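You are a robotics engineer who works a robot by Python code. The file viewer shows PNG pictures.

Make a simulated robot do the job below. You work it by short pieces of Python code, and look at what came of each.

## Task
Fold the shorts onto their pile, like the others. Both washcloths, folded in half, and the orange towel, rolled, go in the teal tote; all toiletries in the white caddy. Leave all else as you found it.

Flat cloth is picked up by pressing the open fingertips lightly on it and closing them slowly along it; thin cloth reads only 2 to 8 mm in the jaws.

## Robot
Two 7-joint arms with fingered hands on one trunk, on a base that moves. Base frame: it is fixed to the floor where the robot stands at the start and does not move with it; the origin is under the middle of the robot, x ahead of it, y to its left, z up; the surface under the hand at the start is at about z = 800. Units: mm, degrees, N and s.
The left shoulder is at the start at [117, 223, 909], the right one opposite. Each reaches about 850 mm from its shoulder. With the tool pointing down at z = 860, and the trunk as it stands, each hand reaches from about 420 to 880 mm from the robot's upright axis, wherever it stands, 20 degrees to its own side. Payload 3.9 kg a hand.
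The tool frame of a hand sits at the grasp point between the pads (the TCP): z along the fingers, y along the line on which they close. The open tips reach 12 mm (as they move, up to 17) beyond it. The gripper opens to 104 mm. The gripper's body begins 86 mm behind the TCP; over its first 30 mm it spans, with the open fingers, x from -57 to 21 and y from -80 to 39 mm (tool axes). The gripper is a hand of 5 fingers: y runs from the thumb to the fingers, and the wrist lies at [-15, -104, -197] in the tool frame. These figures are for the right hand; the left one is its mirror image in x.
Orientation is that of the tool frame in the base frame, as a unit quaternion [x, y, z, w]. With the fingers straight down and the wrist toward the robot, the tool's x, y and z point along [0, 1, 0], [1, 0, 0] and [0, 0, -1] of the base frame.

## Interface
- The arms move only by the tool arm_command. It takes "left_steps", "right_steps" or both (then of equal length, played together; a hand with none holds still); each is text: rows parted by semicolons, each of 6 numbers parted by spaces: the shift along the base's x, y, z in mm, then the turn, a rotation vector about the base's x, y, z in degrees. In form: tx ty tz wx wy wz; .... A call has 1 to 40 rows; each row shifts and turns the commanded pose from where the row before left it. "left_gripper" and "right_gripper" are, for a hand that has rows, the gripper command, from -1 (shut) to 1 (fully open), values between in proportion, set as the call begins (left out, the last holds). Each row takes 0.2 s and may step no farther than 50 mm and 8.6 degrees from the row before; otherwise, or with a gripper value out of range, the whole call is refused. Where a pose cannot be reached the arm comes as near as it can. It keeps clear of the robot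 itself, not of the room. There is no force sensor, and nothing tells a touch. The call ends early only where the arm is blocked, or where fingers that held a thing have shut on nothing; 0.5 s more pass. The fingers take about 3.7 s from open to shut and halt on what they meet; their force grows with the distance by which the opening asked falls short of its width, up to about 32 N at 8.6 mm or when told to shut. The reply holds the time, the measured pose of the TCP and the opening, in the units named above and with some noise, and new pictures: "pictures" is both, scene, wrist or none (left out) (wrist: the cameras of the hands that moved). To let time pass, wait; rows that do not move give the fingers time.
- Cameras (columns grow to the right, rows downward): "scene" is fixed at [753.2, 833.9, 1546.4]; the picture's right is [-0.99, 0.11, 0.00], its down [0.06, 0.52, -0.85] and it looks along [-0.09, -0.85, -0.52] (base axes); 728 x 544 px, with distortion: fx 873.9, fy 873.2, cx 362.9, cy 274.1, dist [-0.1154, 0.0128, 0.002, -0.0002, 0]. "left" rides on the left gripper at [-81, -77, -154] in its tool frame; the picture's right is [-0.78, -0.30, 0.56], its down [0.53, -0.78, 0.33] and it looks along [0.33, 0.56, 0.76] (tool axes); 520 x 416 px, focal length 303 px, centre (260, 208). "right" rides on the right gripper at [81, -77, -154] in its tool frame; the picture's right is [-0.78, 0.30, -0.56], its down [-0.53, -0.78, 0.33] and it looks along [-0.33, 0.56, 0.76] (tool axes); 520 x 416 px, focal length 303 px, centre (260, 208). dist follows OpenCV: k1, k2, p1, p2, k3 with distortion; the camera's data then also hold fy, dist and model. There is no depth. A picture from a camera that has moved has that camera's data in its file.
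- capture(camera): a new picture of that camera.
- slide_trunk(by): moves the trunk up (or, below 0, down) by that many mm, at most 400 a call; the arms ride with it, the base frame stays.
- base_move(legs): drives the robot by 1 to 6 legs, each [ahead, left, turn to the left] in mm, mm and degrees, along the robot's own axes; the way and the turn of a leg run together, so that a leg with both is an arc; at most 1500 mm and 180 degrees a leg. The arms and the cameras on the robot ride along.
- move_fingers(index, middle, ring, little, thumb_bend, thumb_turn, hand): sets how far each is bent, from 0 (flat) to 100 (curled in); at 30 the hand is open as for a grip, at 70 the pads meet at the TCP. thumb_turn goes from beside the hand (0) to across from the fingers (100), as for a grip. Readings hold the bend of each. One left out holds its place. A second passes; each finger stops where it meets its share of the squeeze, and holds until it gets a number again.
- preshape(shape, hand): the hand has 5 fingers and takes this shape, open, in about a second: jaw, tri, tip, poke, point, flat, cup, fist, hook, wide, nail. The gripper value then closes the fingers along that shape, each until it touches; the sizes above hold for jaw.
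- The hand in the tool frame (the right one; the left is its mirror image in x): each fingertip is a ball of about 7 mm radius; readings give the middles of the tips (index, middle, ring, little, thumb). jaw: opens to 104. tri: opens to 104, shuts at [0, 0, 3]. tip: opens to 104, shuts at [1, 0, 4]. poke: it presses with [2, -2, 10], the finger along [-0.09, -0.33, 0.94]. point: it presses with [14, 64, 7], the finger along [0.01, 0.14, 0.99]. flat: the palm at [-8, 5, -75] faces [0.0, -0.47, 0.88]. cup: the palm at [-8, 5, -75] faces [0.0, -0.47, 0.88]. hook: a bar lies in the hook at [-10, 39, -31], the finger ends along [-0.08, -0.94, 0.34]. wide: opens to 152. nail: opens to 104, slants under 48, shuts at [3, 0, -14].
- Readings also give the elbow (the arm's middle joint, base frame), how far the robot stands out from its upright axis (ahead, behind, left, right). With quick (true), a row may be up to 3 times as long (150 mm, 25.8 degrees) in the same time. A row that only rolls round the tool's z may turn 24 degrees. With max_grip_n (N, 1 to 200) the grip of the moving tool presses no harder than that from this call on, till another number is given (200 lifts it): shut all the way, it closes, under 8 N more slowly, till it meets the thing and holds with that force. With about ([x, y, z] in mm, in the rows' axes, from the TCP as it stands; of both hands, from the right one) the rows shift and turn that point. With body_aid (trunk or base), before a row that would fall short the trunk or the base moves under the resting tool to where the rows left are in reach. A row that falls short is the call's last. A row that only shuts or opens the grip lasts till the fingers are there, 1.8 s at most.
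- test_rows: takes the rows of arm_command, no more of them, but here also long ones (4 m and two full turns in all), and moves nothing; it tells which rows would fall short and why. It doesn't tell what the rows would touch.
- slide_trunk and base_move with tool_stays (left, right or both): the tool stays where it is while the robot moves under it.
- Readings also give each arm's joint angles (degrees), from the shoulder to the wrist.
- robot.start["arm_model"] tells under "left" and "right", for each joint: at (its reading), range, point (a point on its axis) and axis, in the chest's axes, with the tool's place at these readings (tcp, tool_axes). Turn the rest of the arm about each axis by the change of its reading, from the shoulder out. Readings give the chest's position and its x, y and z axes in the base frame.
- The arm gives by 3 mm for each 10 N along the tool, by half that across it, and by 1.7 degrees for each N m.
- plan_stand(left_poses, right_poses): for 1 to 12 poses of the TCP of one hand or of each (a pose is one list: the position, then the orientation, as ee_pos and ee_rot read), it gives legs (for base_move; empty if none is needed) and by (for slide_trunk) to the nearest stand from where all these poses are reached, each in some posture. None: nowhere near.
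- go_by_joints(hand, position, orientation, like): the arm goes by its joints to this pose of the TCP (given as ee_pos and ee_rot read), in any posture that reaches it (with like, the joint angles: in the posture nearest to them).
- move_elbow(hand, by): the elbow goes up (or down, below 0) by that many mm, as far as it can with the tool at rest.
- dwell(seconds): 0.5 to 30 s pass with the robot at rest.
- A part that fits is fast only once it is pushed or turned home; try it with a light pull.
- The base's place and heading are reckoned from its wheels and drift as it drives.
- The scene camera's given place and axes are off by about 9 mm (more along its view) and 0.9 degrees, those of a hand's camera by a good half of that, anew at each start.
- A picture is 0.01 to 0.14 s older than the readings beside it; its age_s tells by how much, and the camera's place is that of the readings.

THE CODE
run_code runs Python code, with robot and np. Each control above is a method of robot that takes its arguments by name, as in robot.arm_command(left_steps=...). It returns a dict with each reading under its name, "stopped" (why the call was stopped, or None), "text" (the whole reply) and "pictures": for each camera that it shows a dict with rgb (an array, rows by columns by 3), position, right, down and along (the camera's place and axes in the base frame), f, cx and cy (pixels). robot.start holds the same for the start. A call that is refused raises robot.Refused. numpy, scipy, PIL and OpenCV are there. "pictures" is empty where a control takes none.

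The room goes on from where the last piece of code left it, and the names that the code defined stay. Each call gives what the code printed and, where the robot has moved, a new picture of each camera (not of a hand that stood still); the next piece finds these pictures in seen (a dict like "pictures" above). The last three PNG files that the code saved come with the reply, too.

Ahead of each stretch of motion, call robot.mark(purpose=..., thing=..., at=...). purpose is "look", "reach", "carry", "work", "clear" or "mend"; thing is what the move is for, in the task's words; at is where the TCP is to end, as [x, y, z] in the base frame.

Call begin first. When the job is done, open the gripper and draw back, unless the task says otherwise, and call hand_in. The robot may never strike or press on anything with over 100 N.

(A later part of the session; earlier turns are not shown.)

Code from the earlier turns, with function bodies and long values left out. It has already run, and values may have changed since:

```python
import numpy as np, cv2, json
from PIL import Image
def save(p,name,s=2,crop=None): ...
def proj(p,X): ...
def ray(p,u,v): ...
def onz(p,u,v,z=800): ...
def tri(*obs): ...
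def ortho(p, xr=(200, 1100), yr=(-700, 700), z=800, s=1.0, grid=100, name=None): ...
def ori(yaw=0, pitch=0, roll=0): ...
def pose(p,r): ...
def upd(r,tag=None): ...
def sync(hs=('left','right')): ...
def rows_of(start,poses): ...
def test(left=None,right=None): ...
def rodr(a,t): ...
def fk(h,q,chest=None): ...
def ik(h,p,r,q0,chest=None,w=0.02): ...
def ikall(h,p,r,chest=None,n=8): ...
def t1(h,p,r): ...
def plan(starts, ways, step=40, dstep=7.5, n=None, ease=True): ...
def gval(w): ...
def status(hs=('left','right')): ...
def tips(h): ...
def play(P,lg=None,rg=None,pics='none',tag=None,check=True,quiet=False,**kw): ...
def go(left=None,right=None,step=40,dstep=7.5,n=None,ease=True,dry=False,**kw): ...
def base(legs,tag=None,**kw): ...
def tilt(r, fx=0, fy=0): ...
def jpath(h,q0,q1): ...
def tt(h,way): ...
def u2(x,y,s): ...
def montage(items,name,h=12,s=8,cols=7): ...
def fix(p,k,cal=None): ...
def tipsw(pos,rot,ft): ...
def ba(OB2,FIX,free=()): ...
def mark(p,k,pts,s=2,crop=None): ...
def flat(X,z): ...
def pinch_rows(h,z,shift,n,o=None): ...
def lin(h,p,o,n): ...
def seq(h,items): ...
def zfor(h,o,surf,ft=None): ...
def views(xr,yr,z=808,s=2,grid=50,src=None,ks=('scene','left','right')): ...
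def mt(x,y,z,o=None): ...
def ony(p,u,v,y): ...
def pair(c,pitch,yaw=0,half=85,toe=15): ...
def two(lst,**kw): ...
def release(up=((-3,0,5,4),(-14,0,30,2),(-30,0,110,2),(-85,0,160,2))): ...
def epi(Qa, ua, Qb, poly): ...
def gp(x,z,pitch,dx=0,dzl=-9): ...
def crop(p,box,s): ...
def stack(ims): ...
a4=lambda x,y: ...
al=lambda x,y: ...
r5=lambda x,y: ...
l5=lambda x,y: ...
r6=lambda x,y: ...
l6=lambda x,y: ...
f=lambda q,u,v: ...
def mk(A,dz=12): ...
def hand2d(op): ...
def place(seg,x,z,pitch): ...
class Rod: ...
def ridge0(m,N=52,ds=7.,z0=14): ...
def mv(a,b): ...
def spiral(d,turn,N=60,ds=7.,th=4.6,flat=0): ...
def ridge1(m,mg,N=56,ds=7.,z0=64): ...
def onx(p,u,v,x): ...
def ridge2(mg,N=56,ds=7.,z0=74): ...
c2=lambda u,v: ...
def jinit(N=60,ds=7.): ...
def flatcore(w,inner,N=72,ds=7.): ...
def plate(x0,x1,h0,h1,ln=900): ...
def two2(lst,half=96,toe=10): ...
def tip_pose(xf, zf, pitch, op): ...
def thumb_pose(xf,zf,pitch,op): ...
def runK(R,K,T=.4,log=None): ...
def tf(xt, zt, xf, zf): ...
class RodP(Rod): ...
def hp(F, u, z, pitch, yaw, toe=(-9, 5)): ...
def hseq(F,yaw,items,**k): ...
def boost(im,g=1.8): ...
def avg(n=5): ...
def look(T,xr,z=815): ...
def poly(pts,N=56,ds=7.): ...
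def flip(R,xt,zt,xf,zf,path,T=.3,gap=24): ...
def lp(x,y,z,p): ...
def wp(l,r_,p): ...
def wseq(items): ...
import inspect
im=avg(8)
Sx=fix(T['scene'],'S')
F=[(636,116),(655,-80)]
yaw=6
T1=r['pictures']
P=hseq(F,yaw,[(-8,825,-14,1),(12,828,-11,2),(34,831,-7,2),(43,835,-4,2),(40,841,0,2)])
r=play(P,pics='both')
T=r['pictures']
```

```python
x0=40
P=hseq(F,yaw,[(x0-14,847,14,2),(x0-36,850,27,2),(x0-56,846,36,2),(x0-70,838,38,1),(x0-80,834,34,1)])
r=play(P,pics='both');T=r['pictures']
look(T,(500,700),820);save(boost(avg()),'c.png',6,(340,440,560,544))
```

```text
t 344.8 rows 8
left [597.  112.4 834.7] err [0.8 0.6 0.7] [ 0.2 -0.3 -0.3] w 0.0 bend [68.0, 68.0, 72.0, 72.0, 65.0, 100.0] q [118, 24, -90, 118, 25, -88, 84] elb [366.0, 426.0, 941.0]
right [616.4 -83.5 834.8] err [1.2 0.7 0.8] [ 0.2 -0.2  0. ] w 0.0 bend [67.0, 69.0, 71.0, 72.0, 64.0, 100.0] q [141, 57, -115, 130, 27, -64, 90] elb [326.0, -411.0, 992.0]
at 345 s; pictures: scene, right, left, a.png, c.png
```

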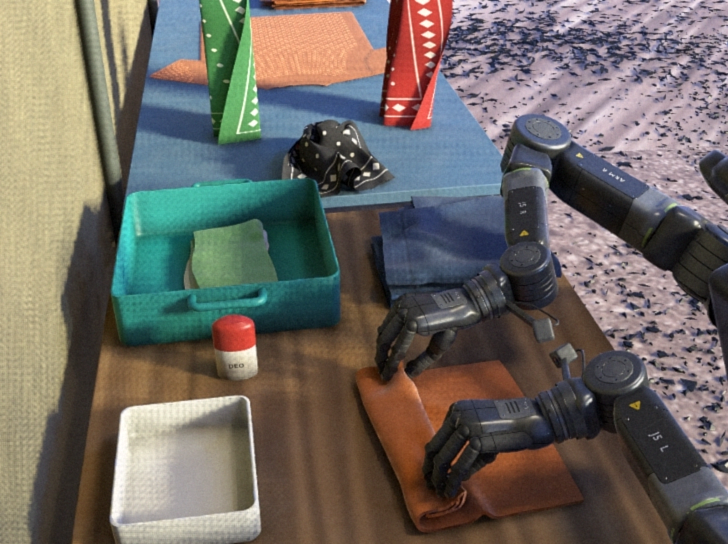

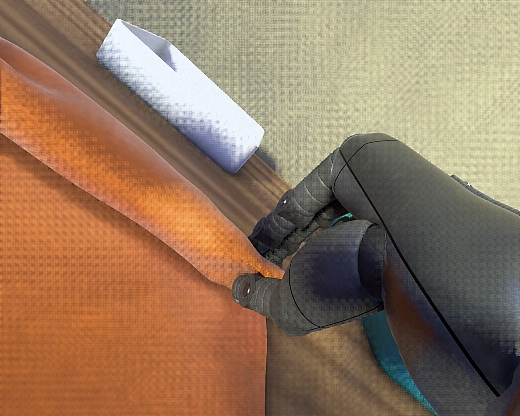

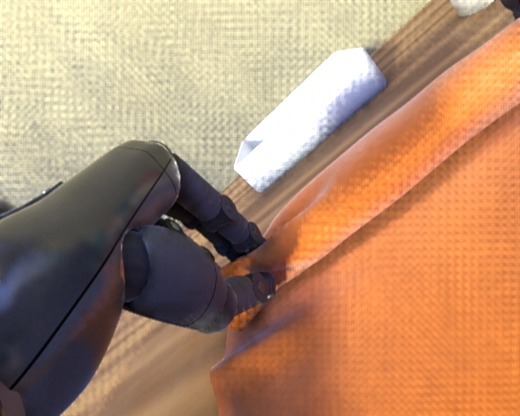

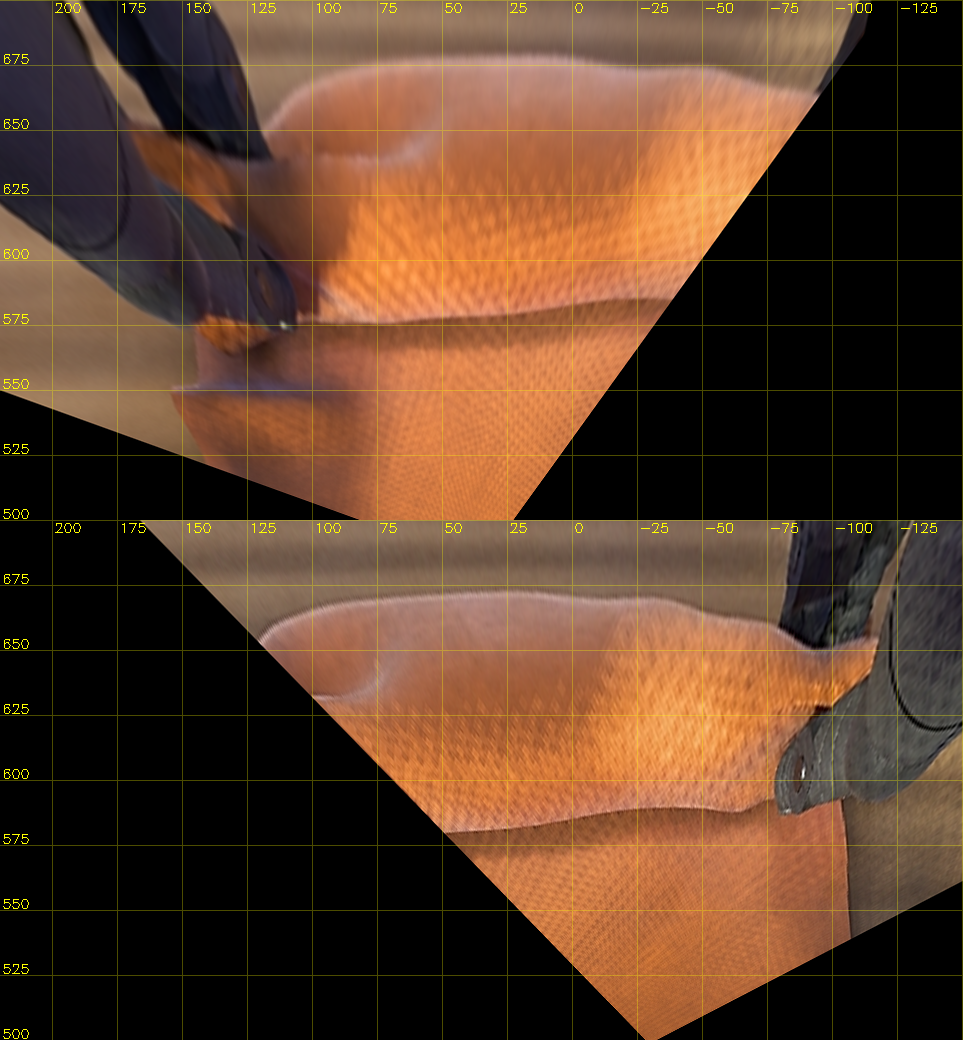

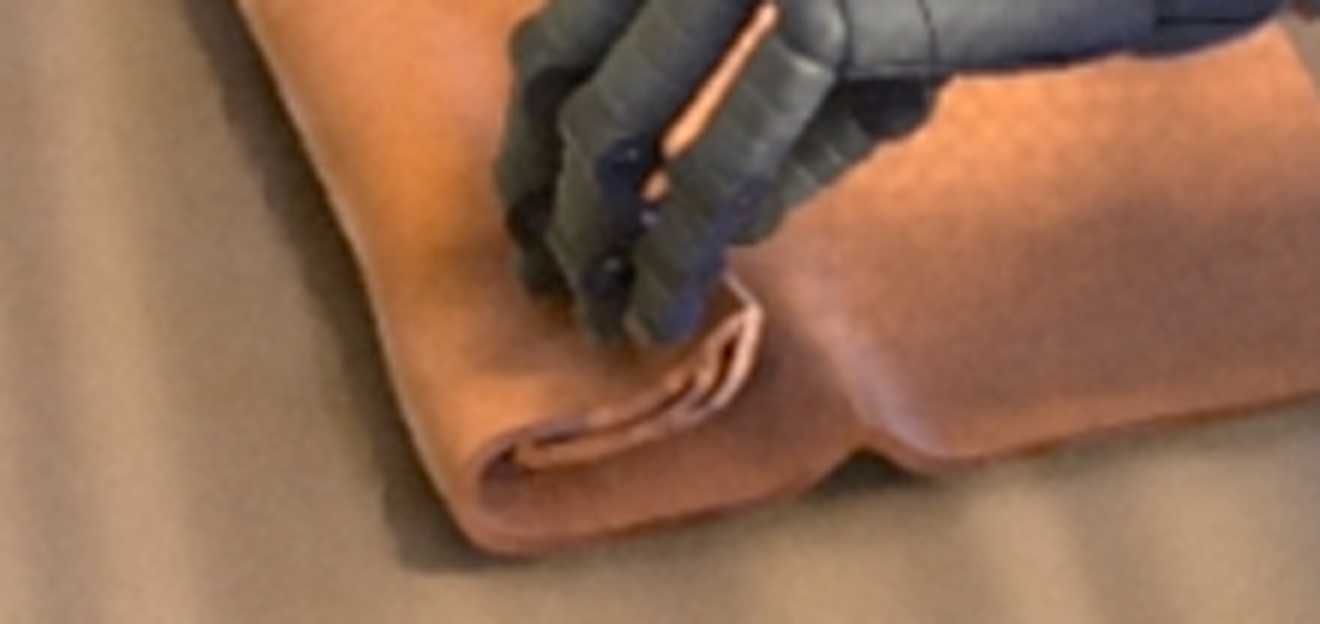

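```python
P=hseq(F,yaw,[(x0-89,835,22,3),(x0-107,836,18,2),(x0-116,856,10,1)])
r=play(P,lg=22,rg=22)
robot.mark(purpose='reach',thing='orange towel',at=[628,116,878])
P=hseq(F,yaw,[(x0-106,878,2,2),(x0-75,884,-8,2),(x0-48,878,-16,2)])
r=play(P,lg=42,rg=42,pics='both');T=r['pictures']
look(T,(500,700),818);save(boost(avg()),'c.png',8,(390,460,560,544))
```

```text
t 346.7 rows 6
left [561.3 109.  855.8] err [ 0.9  0.9 -0.2] [-0.2  0.   0.2] w 20.0 bend [61.0, 61.0, 62.0, 62.0, 62.0, 100.0] q [123, 23, -78, 109, 58, -92, 74] elb [366.0, 418.0, 970.0]
right [580.8 -88.  856. ] err [ 1.4 -0.1  0. ] [-0.2  0.  -0. ] w 21.2 bend [60.0, 61.0, 63.0, 64.0, 65.0, 100.0] q [152, 54, -112, 121, 72, -66, 67] elb [316.0, -400.0, 1036.0]
t 349.4 rows 6
left [629.  116.2 877.5] err [ 1.   1.  -0.5] [-0.2  0.1  0.1] w 40.8 bend [53.0, 54.0, 54.0, 54.0, 54.0, 100.0] q [125, 10, -74, 64, 80, -95, 46] elb [386.0, 349.0, 985.0]
right [648.4 -80.5 877.3] err [ 1.4  0.3 -0.7] [ 0.1 -0.1 -0. ] w 42.4 bend [54.0, 54.0, 54.0, 54.0, 53.0, 100.0] q [144, 35, -107, 77, 103, -80, 36] elb [382.0, -312.0, 1050.0]
at 349 s; pictures: scene, right, left, a.png, c.png
```

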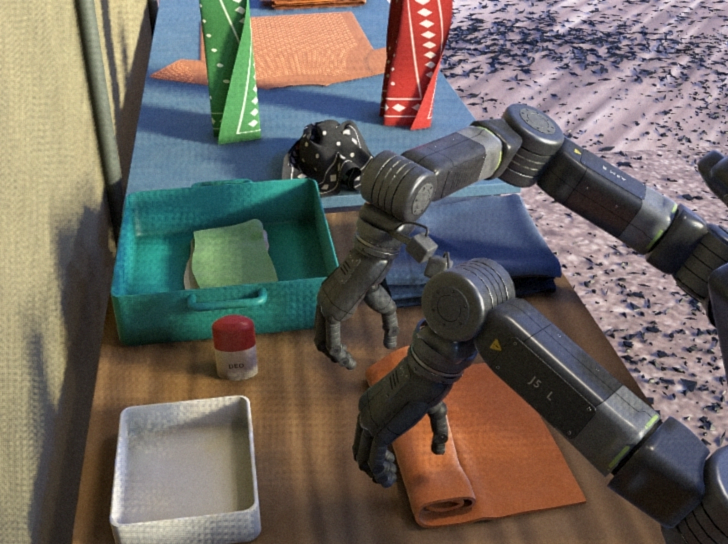

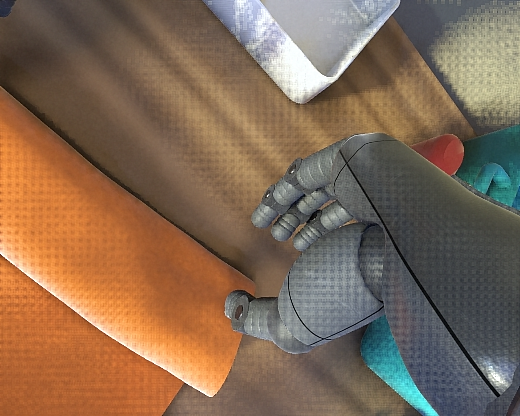

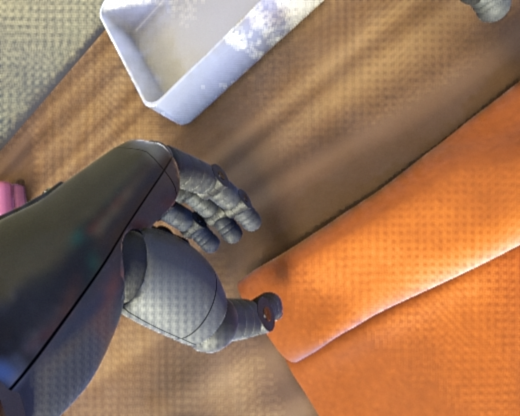

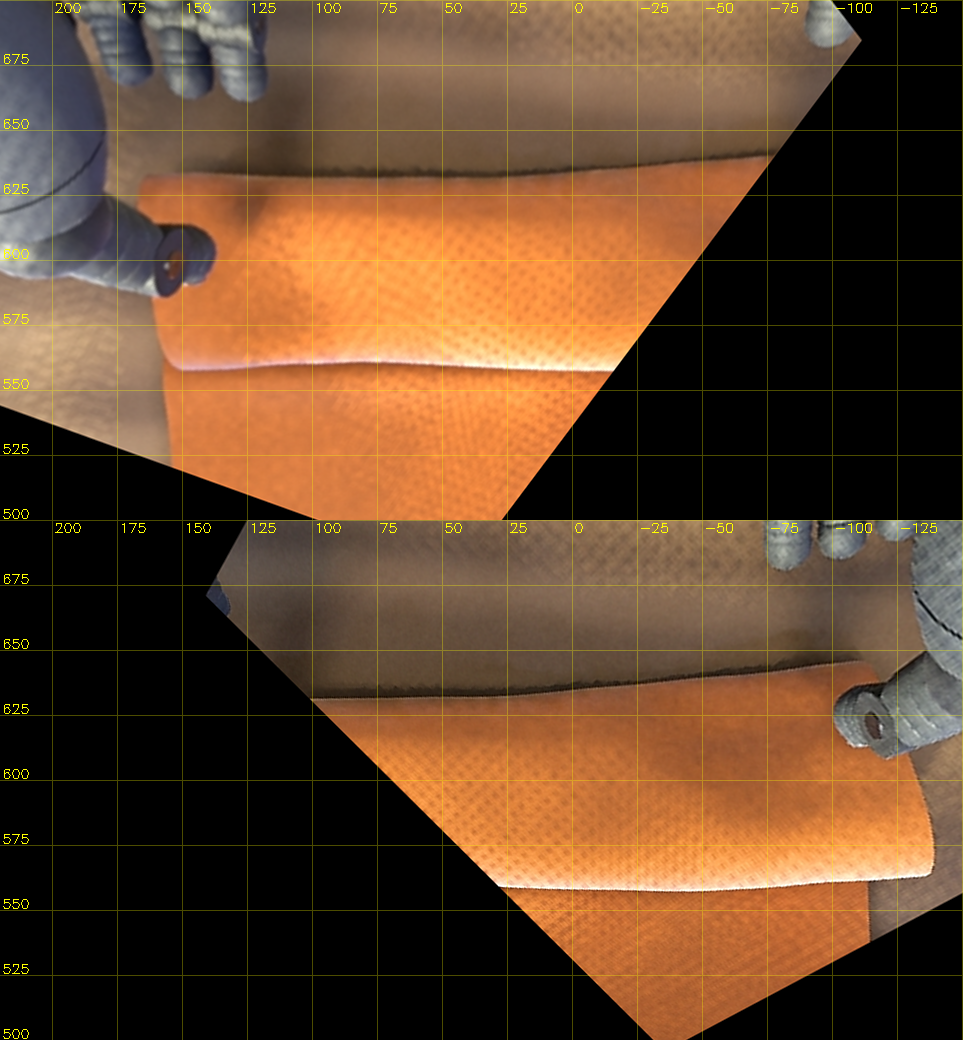

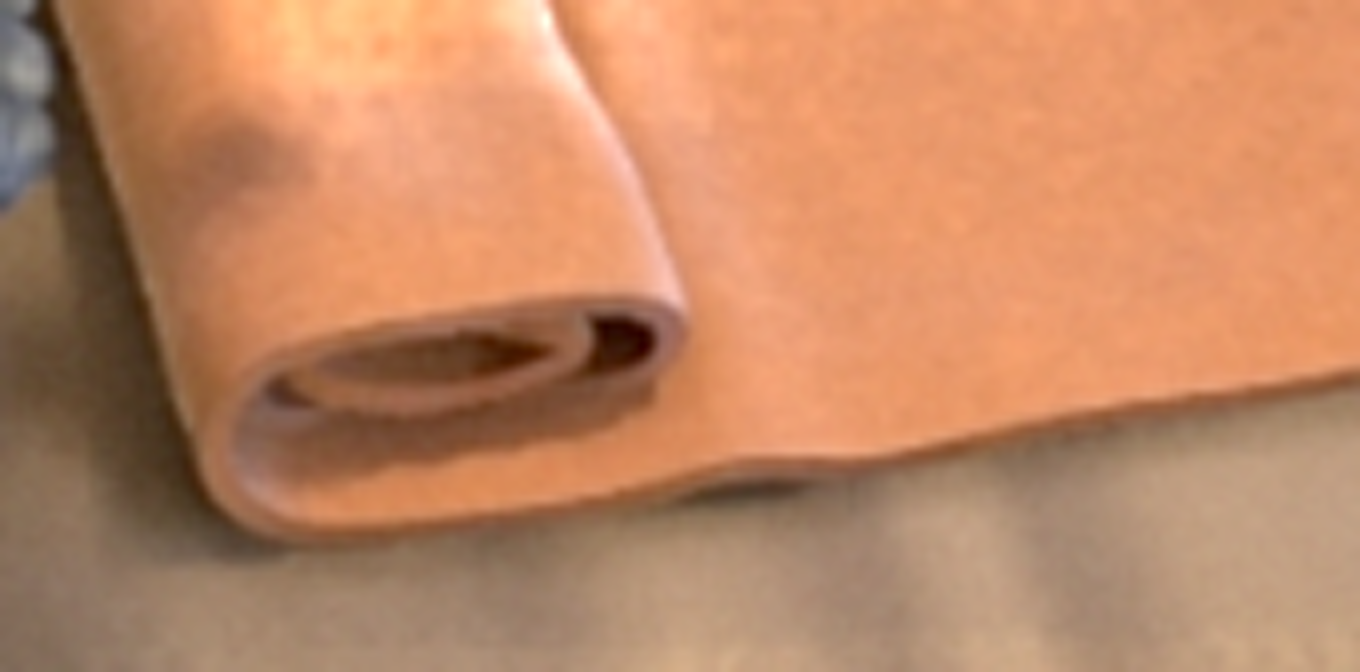

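```python
sc=robot.capture(camera='scene')['pictures']['scene'];sc=dict(sc);sc['rgb']=avg(8)
Sx=fix(sc,'S')
ortho(Sx,(330,760),(-230,260),z=804,s=2.4,grid=50,name='a.png')
save(boost(sc['rgb']),'b.png',5,(340,330,620,544))
```

```text
at 349 s; pictures: a.png, b.png
```

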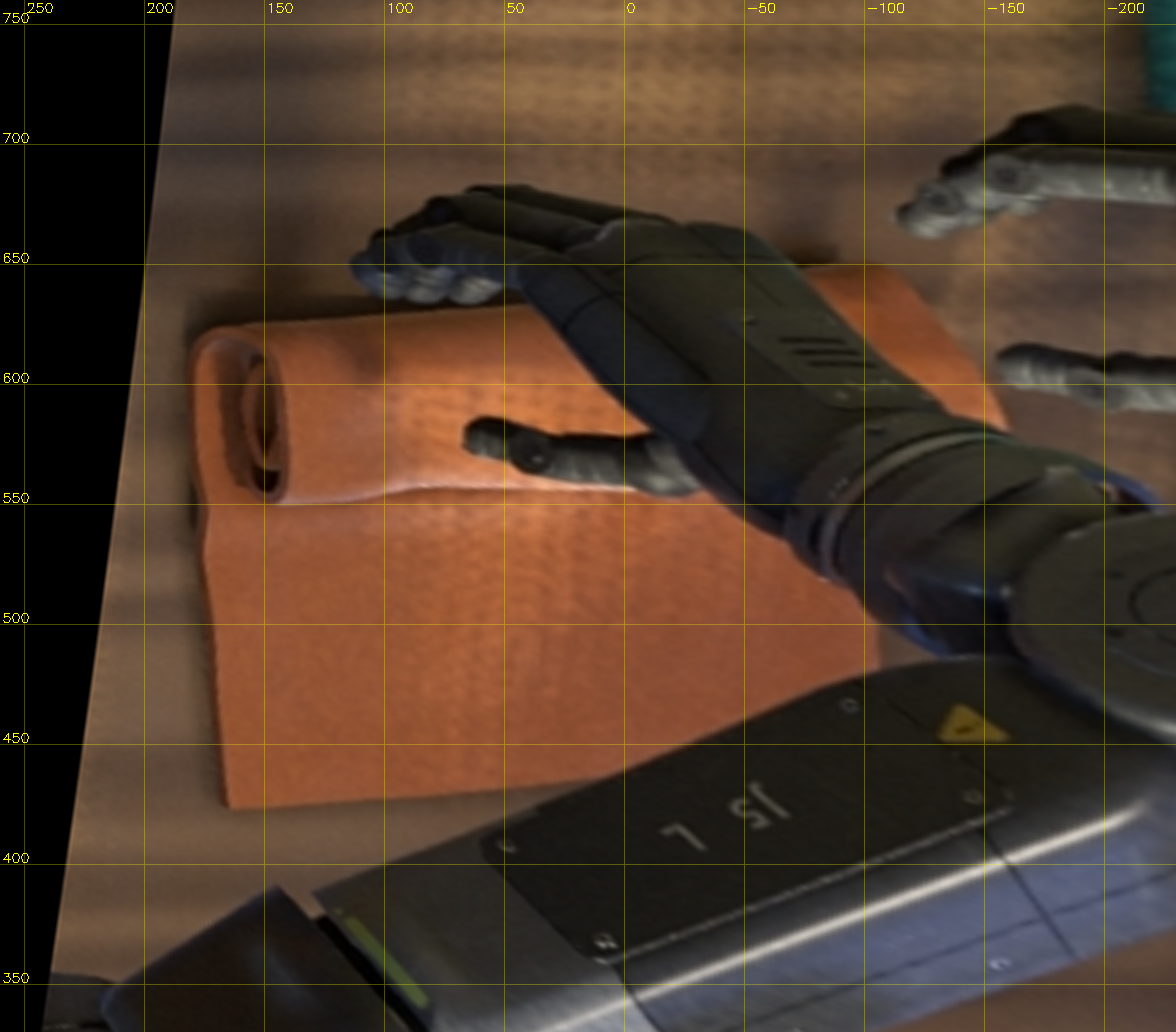

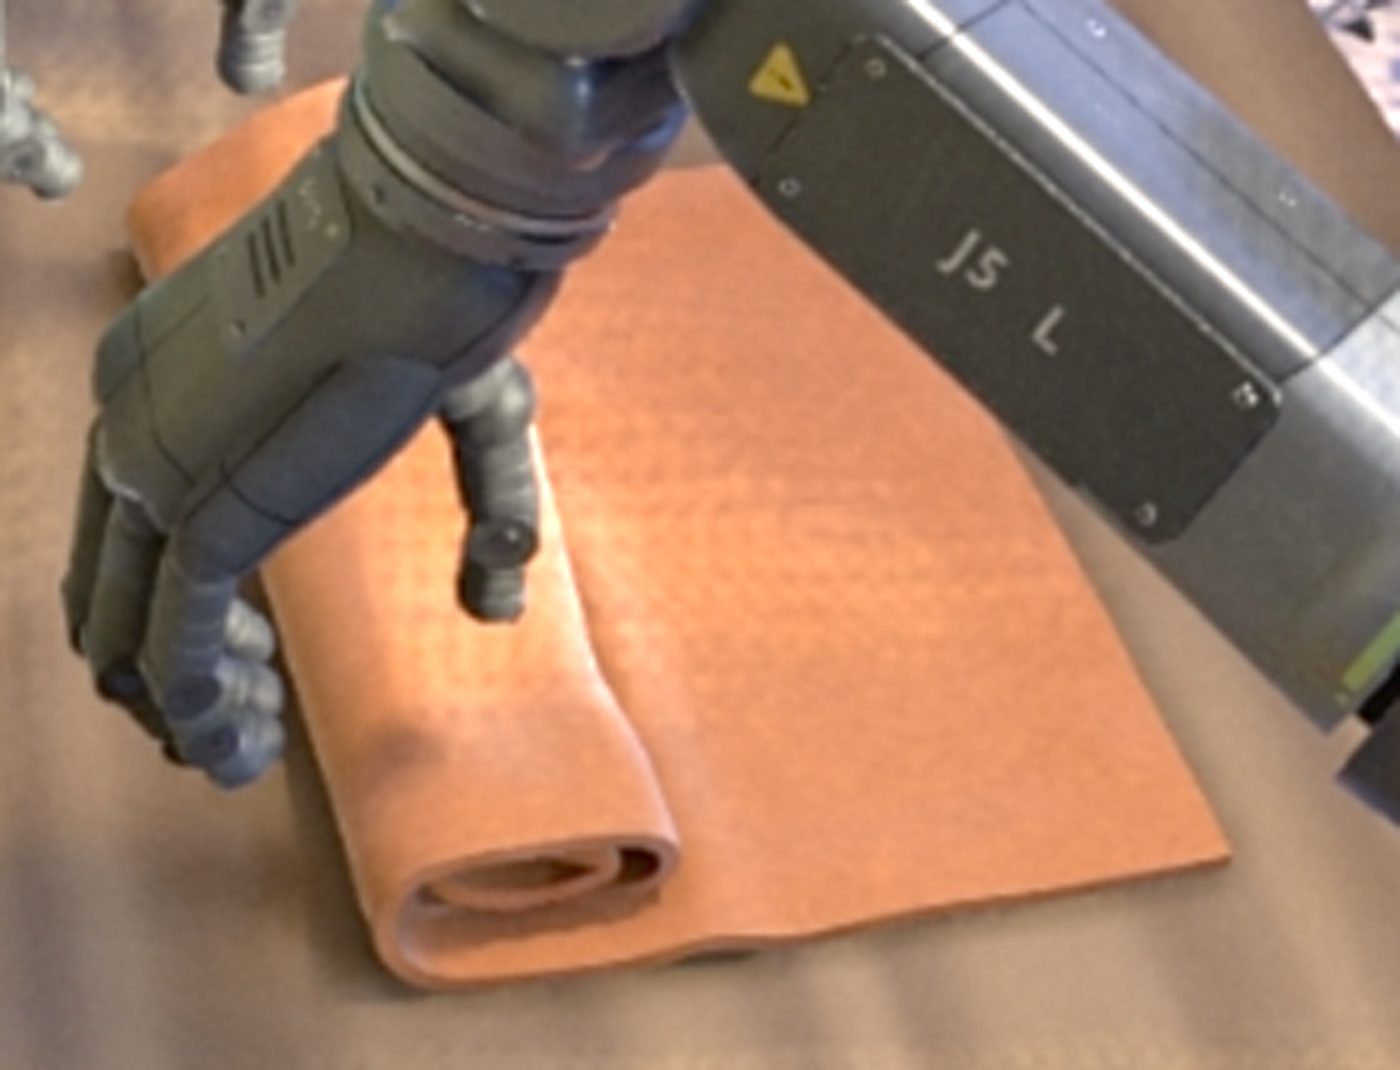

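```python
F=[(632,116),(643,-82)];yaw=5
robot.mark(purpose='reach',thing='orange towel',at=[617,115,822])
P=hseq(F,yaw,[(-13,846,-22,2),(-15,827,-24,2),(-15,821.5,-24,2)])
r=play(P,lg=46,rg=46,pics='wrist');T1=r['pictures']
print(tips('left').round(),tips('right').round())
robot.mark(purpose='work',thing='orange towel',at=[677,120,842])
P=hseq(F,yaw,[(-16,820,-24,3),(-17,820.5,-21,3),(-17,823,-17,3)])
r=play(P,lg=0,rg=0,max_grip_n=12,pics='both');T2=r['pictures']
a=boost(avg())[440:544,340:560]
P=hseq(F,yaw,[(-10,826,-14,1),(12,829,-11,2),(38,832,-7,2),(48,836,-4,2),(45,843,0,2)])
r=play(P,pics='both');T=r['pictures']
b=boost(avg())[440:544,340:560]
look(T,(540,740),825);save(np.vstack([a,b]),'c.png',5)
Image.fromarray(np.vstack([np.hstack([t['left']['rgb'],t['right']['rgb']]) for t in (T1,T2)])).save('b.png')
```

```text
t 351.1 rows 6
left [619.1 115.7 822.9] err [2.  1.  1.4] [ 0.1 -0.2 -0.1] w 45.2 bend [53.0, 53.0, 53.0, 53.0, 52.0, 100.0] q [120, 10, -76, 63, 83, -95, 44] elb [392.0, 347.0, 958.0]
right [629.3 -82.5 822.7] err [1.2 0.8 1.2] [-0.1 -0.1 -0. ] w 46.4 bend [53.0, 53.0, 52.0, 52.0, 51.0, 100.0] q [140, 35, -109, 79, 106, -80, 37] elb [391.0, -313.0, 1031.0]
[[644. 107. 808.]
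 [645. 125. 807.]
 [648. 141. 809.]
 [656. 155. 818.]
 [590. 118. 833.]] [[ 653.  -72.  808.]
 [ 656.  -88.  806.]
 [ 661. -105.  809.]
 [ 671. -119.  819.]
 [ 600.  -87.  832.]]
t 355.6 rows 9
left [616.  115.1 823.9] err [0.9 0.6 0.9] [-0.1  0.3 -0. ] w 0.0 bend [70.0, 71.0, 71.0, 72.0, 61.0, 100.0] q [120, 13, -76, 72, 78, -92, 49] elb [387.0, 366.9, 955.0]
right [627.9 -82.2 824.6] err [1.8 1.3 1.6] [-0.1 -0.  -0.2] w 0.0 bend [69.0, 70.0, 72.0, 72.0, 67.0, 100.0] q [141, 39, -110, 87, 100, -75, 43] elb [379.0, -330.0, 1033.0]
t 358.2 rows 9
left [678.6 120.8 842.7] err [ 1.8  0.9 -0.3] [-0.2  0.  -0.1] w 0.0 bend [70.0, 70.0, 71.0, 72.0, 62.0, 100.0] q [121, 14, -79, 73, 66, -81, 49] elb [386.0, 370.0, 962.0]
right [689.6 -77.1 842.9] err [ 1.8  1.  -0.1] [-0.   0.2 -0.1] w 0.0 bend [68.0, 70.0, 72.0, 72.0, 67.0, 100.0] q [142, 39, -111, 87, 87, -63, 47] elb [378.0, -330.0, 1035.0]
at 358 s; pictures: scene, right, left, a.png, c.png, b.png
```

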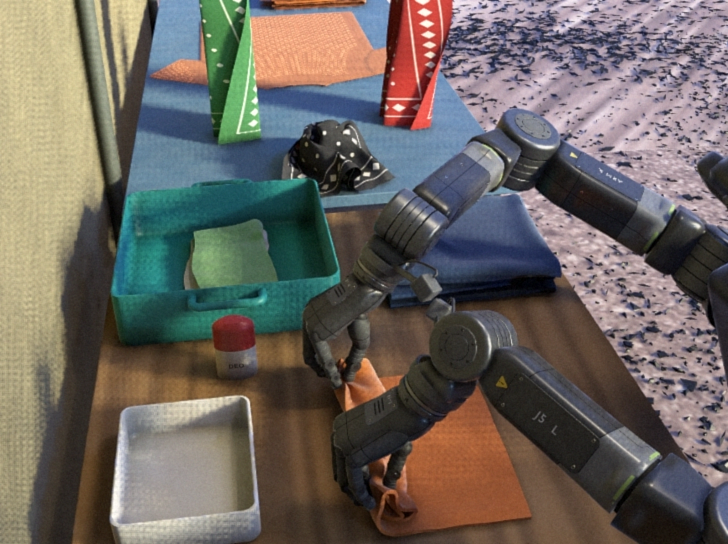

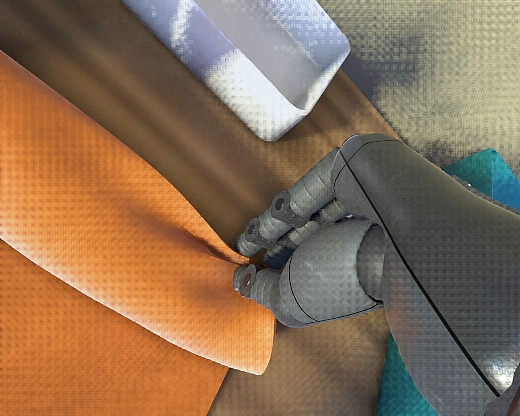

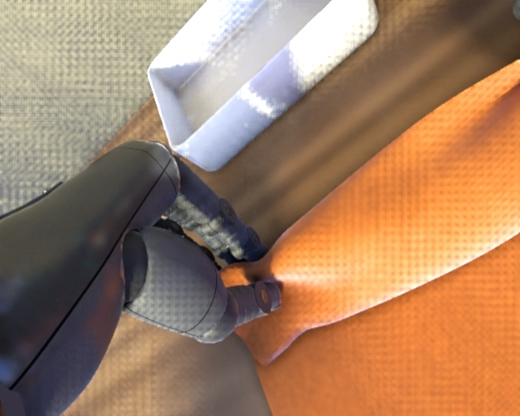

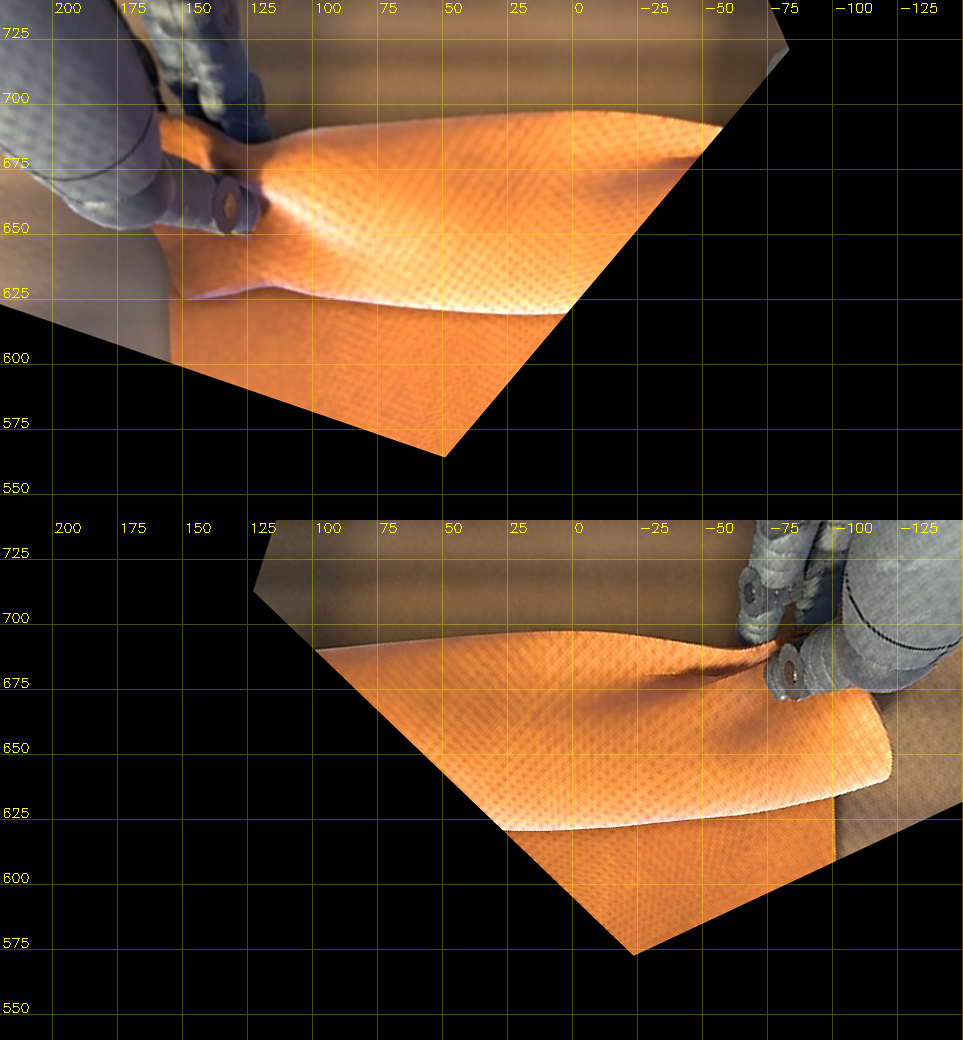

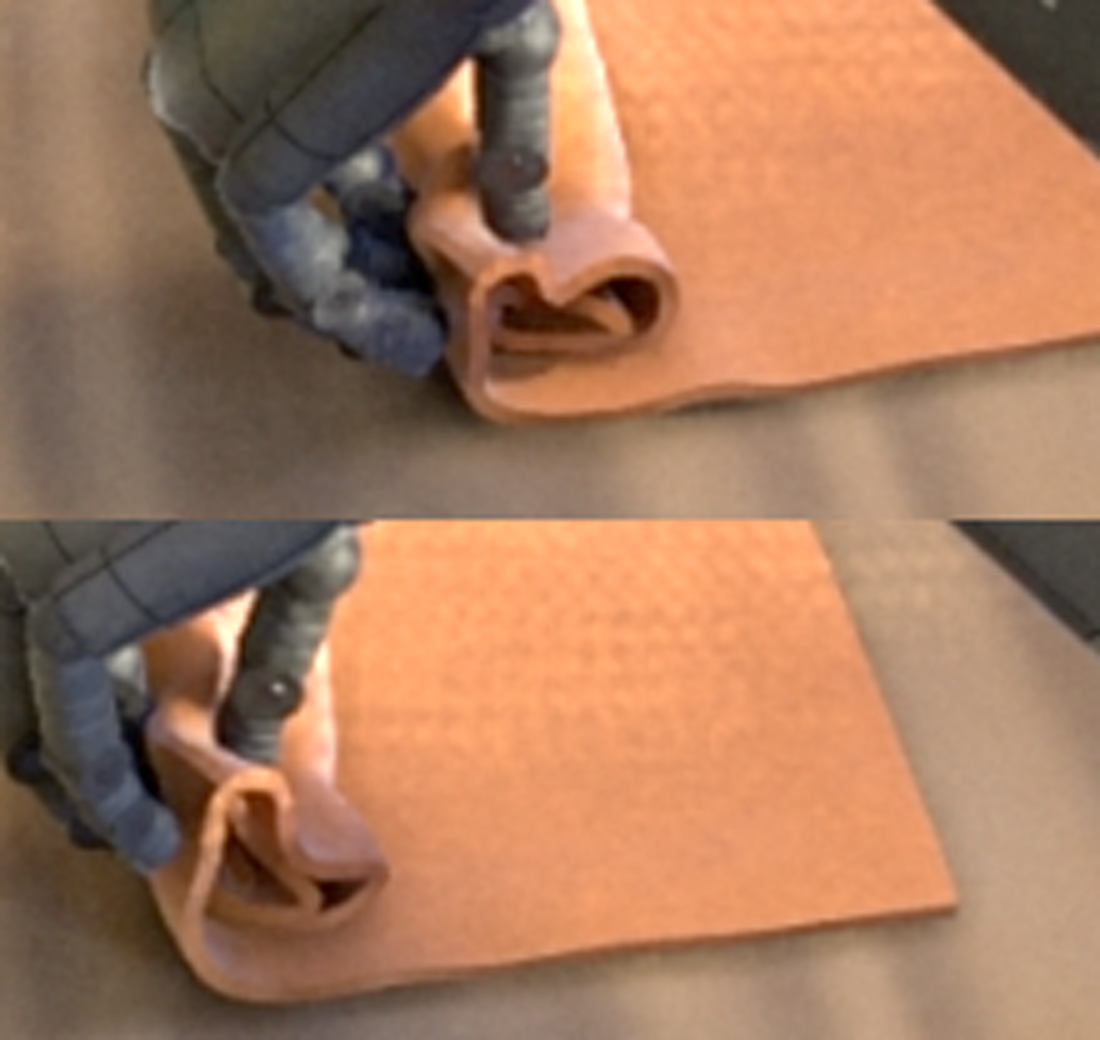

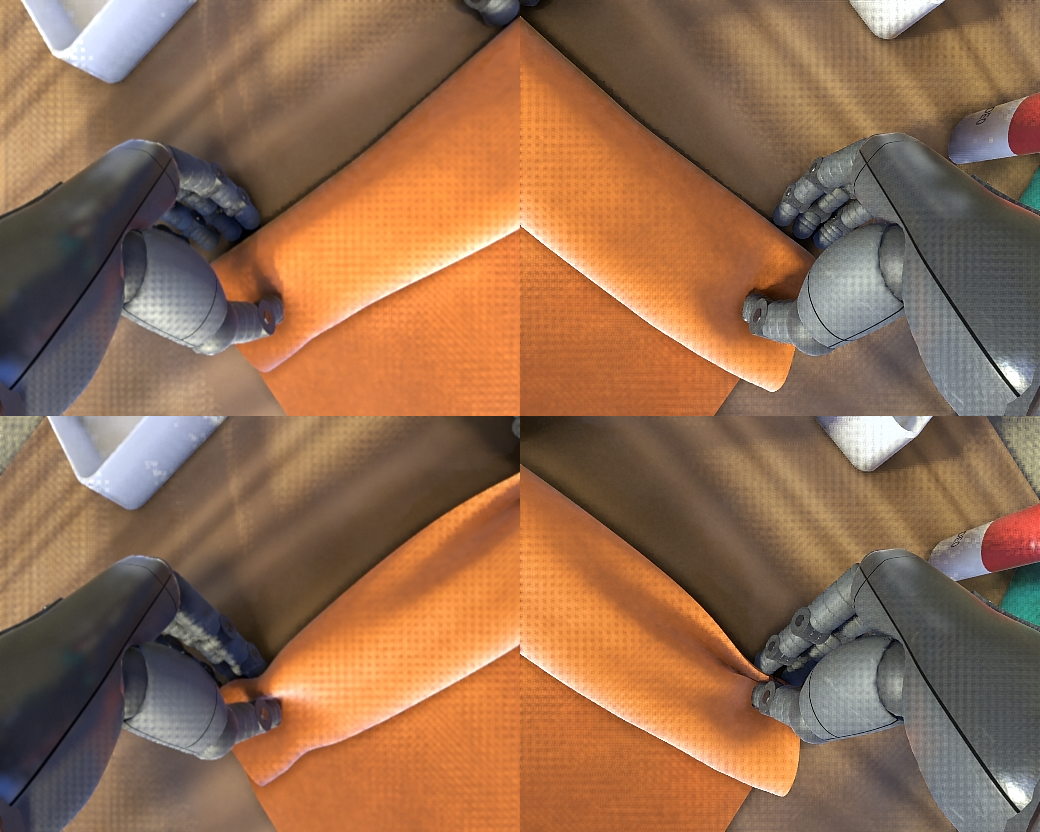

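```python
x0=45
P=hseq(F,yaw,[(x0-14,851,14,2),(x0-38,855,27,2)])
r=play(P,pics='both');T=r['pictures']
save(boost(avg()),'c.png',5,(320,330,560,544))
save(np.hstack([T['left']['rgb'],T['right']['rgb']]),'b.png',1.6)
```

```text
t 360.1 rows 4
left [640.1 117.2 855.2] err [1.1 0.6 0.2] [ 0.1  0.2 -0.1] w 0.0 bend [70.0, 70.0, 71.0, 72.0, 62.0, 100.0] q [121, 23, -85, 106, 38, -80, 74] elb [367.0, 421.0, 955.0]
right [651.8 -80.7 855.1] err [1.8 0.7 0.1] [ 0.   0.2 -0.2] w 0.0 bend [68.0, 69.0, 72.0, 72.0, 67.0, 100.0] q [145, 52, -114, 118, 45, -59, 80] elb [337.0, -390.0, 1019.0]
at 360 s; pictures: scene, right, left, c.png, b.png
```

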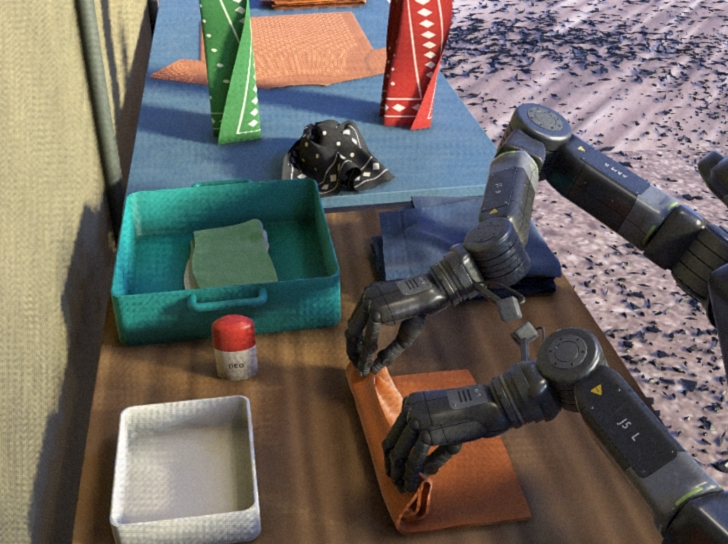

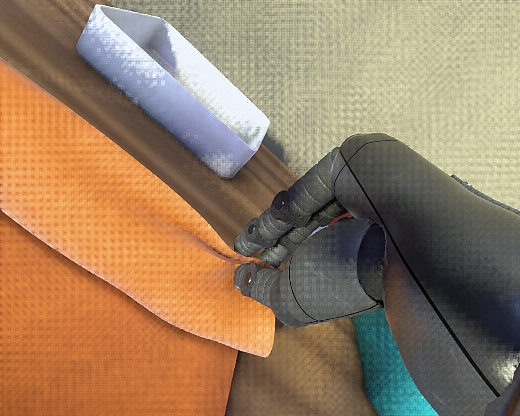

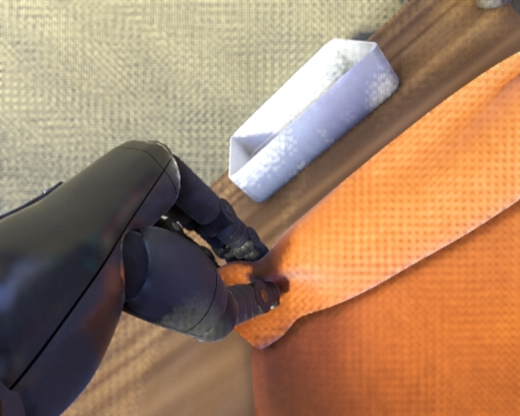

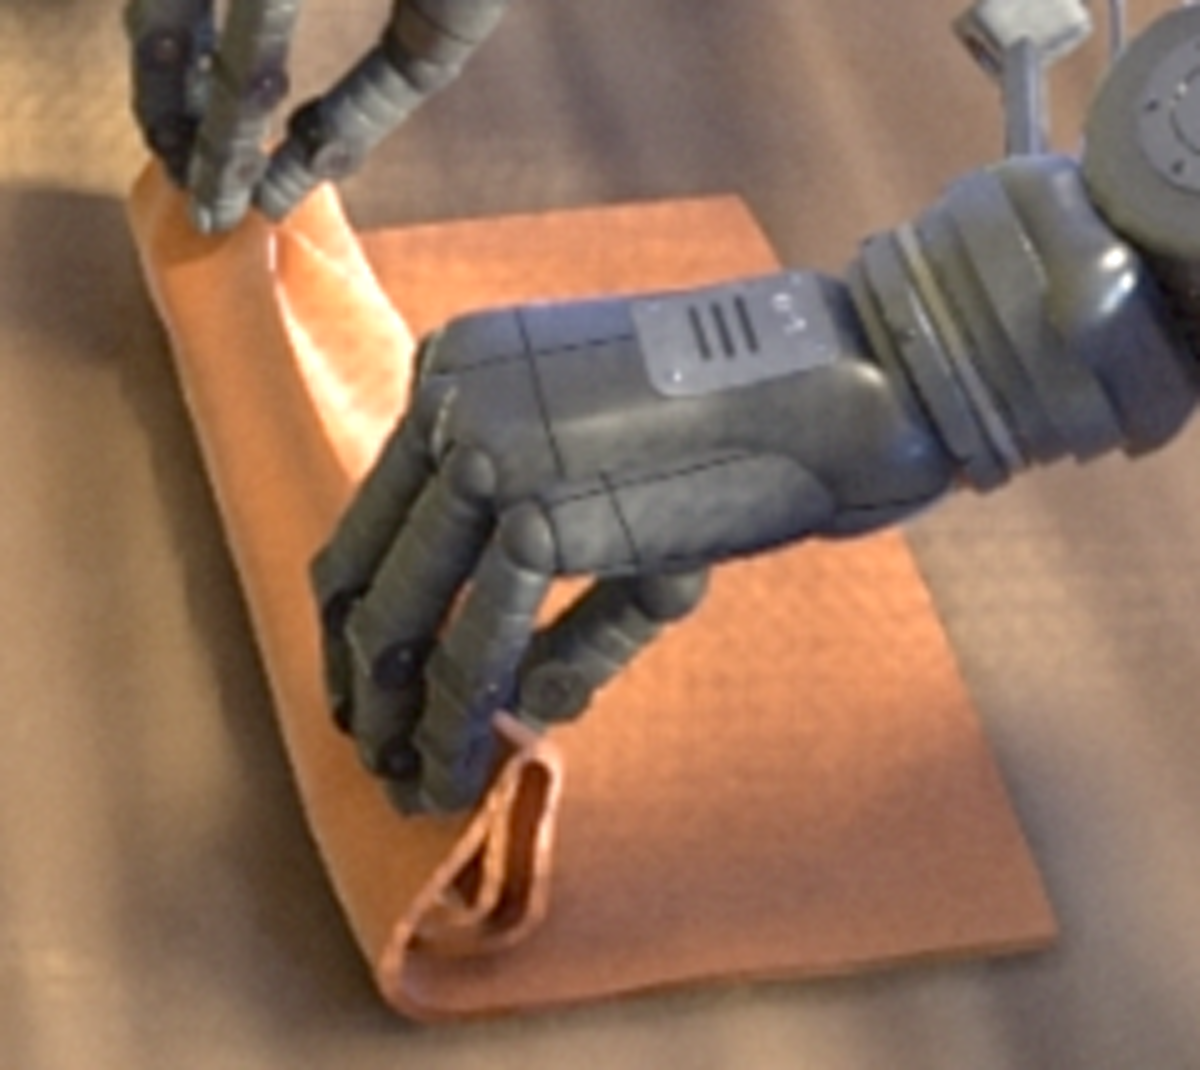

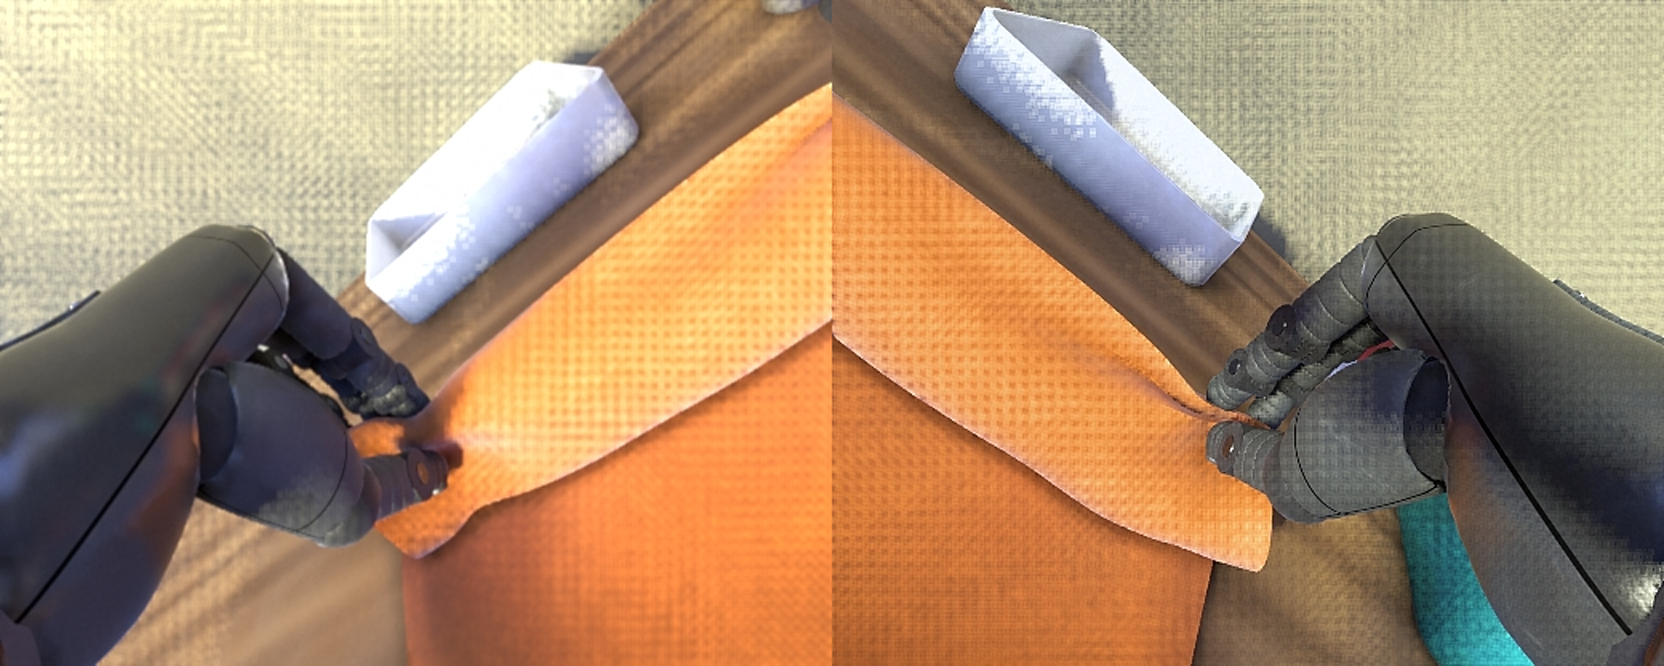

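```python
look(T,(540,740),815)
```

```text
at 360 s; pictures: a.png
```

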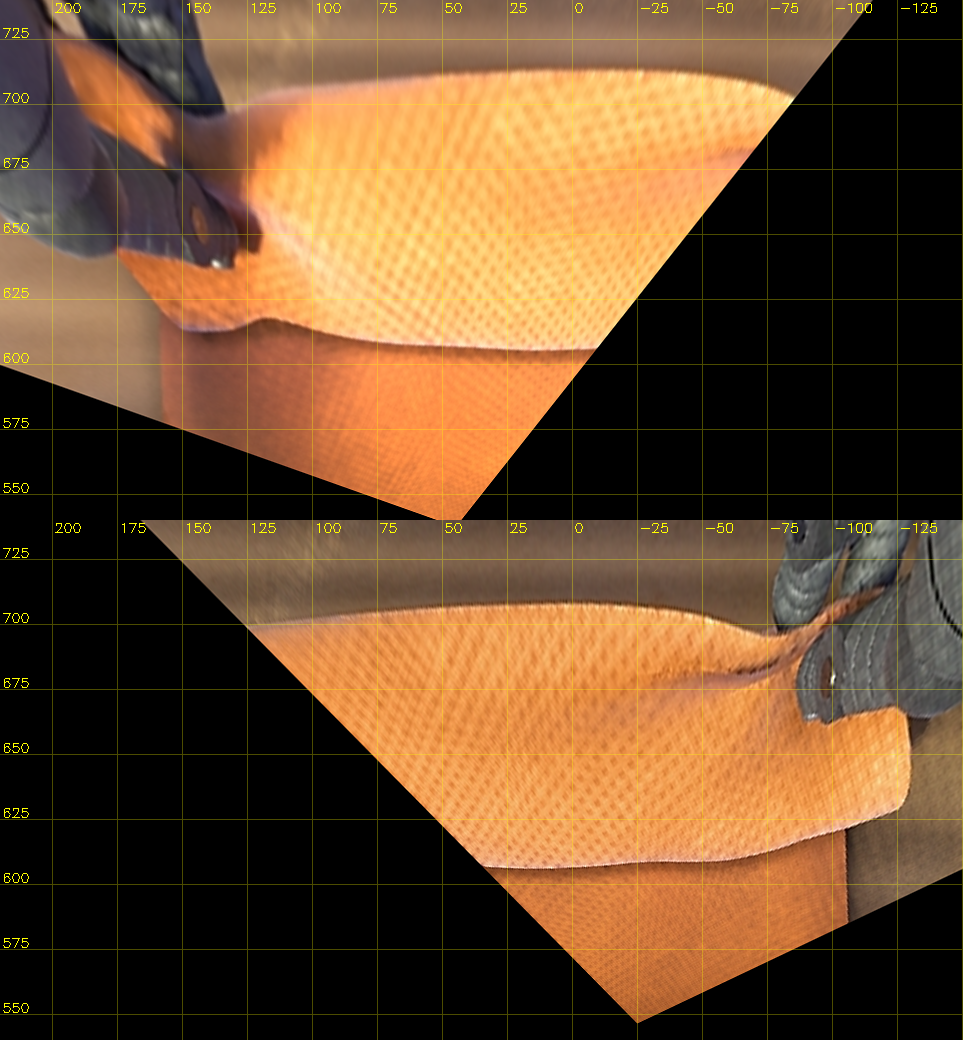

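```python
P=hseq(F,yaw,[(x0-66,851,36,2),(x0-86,842,37,2),(x0-98,836,33,1)])
r=play(P,pics='both');T=r['pictures']
look(T,(500,700),818)
save(boost(avg()),'c.png',5,(320,330,560,544))
```

```text
t 361.5 rows 5
left [579.9 111.1 837.7] err [ 0.7 -0.3  1.7] [ 0.1  0.1 -0.1] w 0.0 bend [70.0, 70.0, 71.0, 72.0, 62.0, 100.0] q [119, 25, -88, 121, 28, -90, 84] elb [365.0, 429.0, 943.0]
right [591.9 -86.4 837.5] err [1.7 0.2 1.5] [ 0.1 -0.  -0.2] w 0.0 bend [68.0, 69.0, 72.0, 72.0, 67.0, 100.0] q [143, 58, -115, 135, 30, -69, 90] elb [319.0, -415.0, 996.0]
at 362 s; pictures: scene, right, left, a.png, c.png
```

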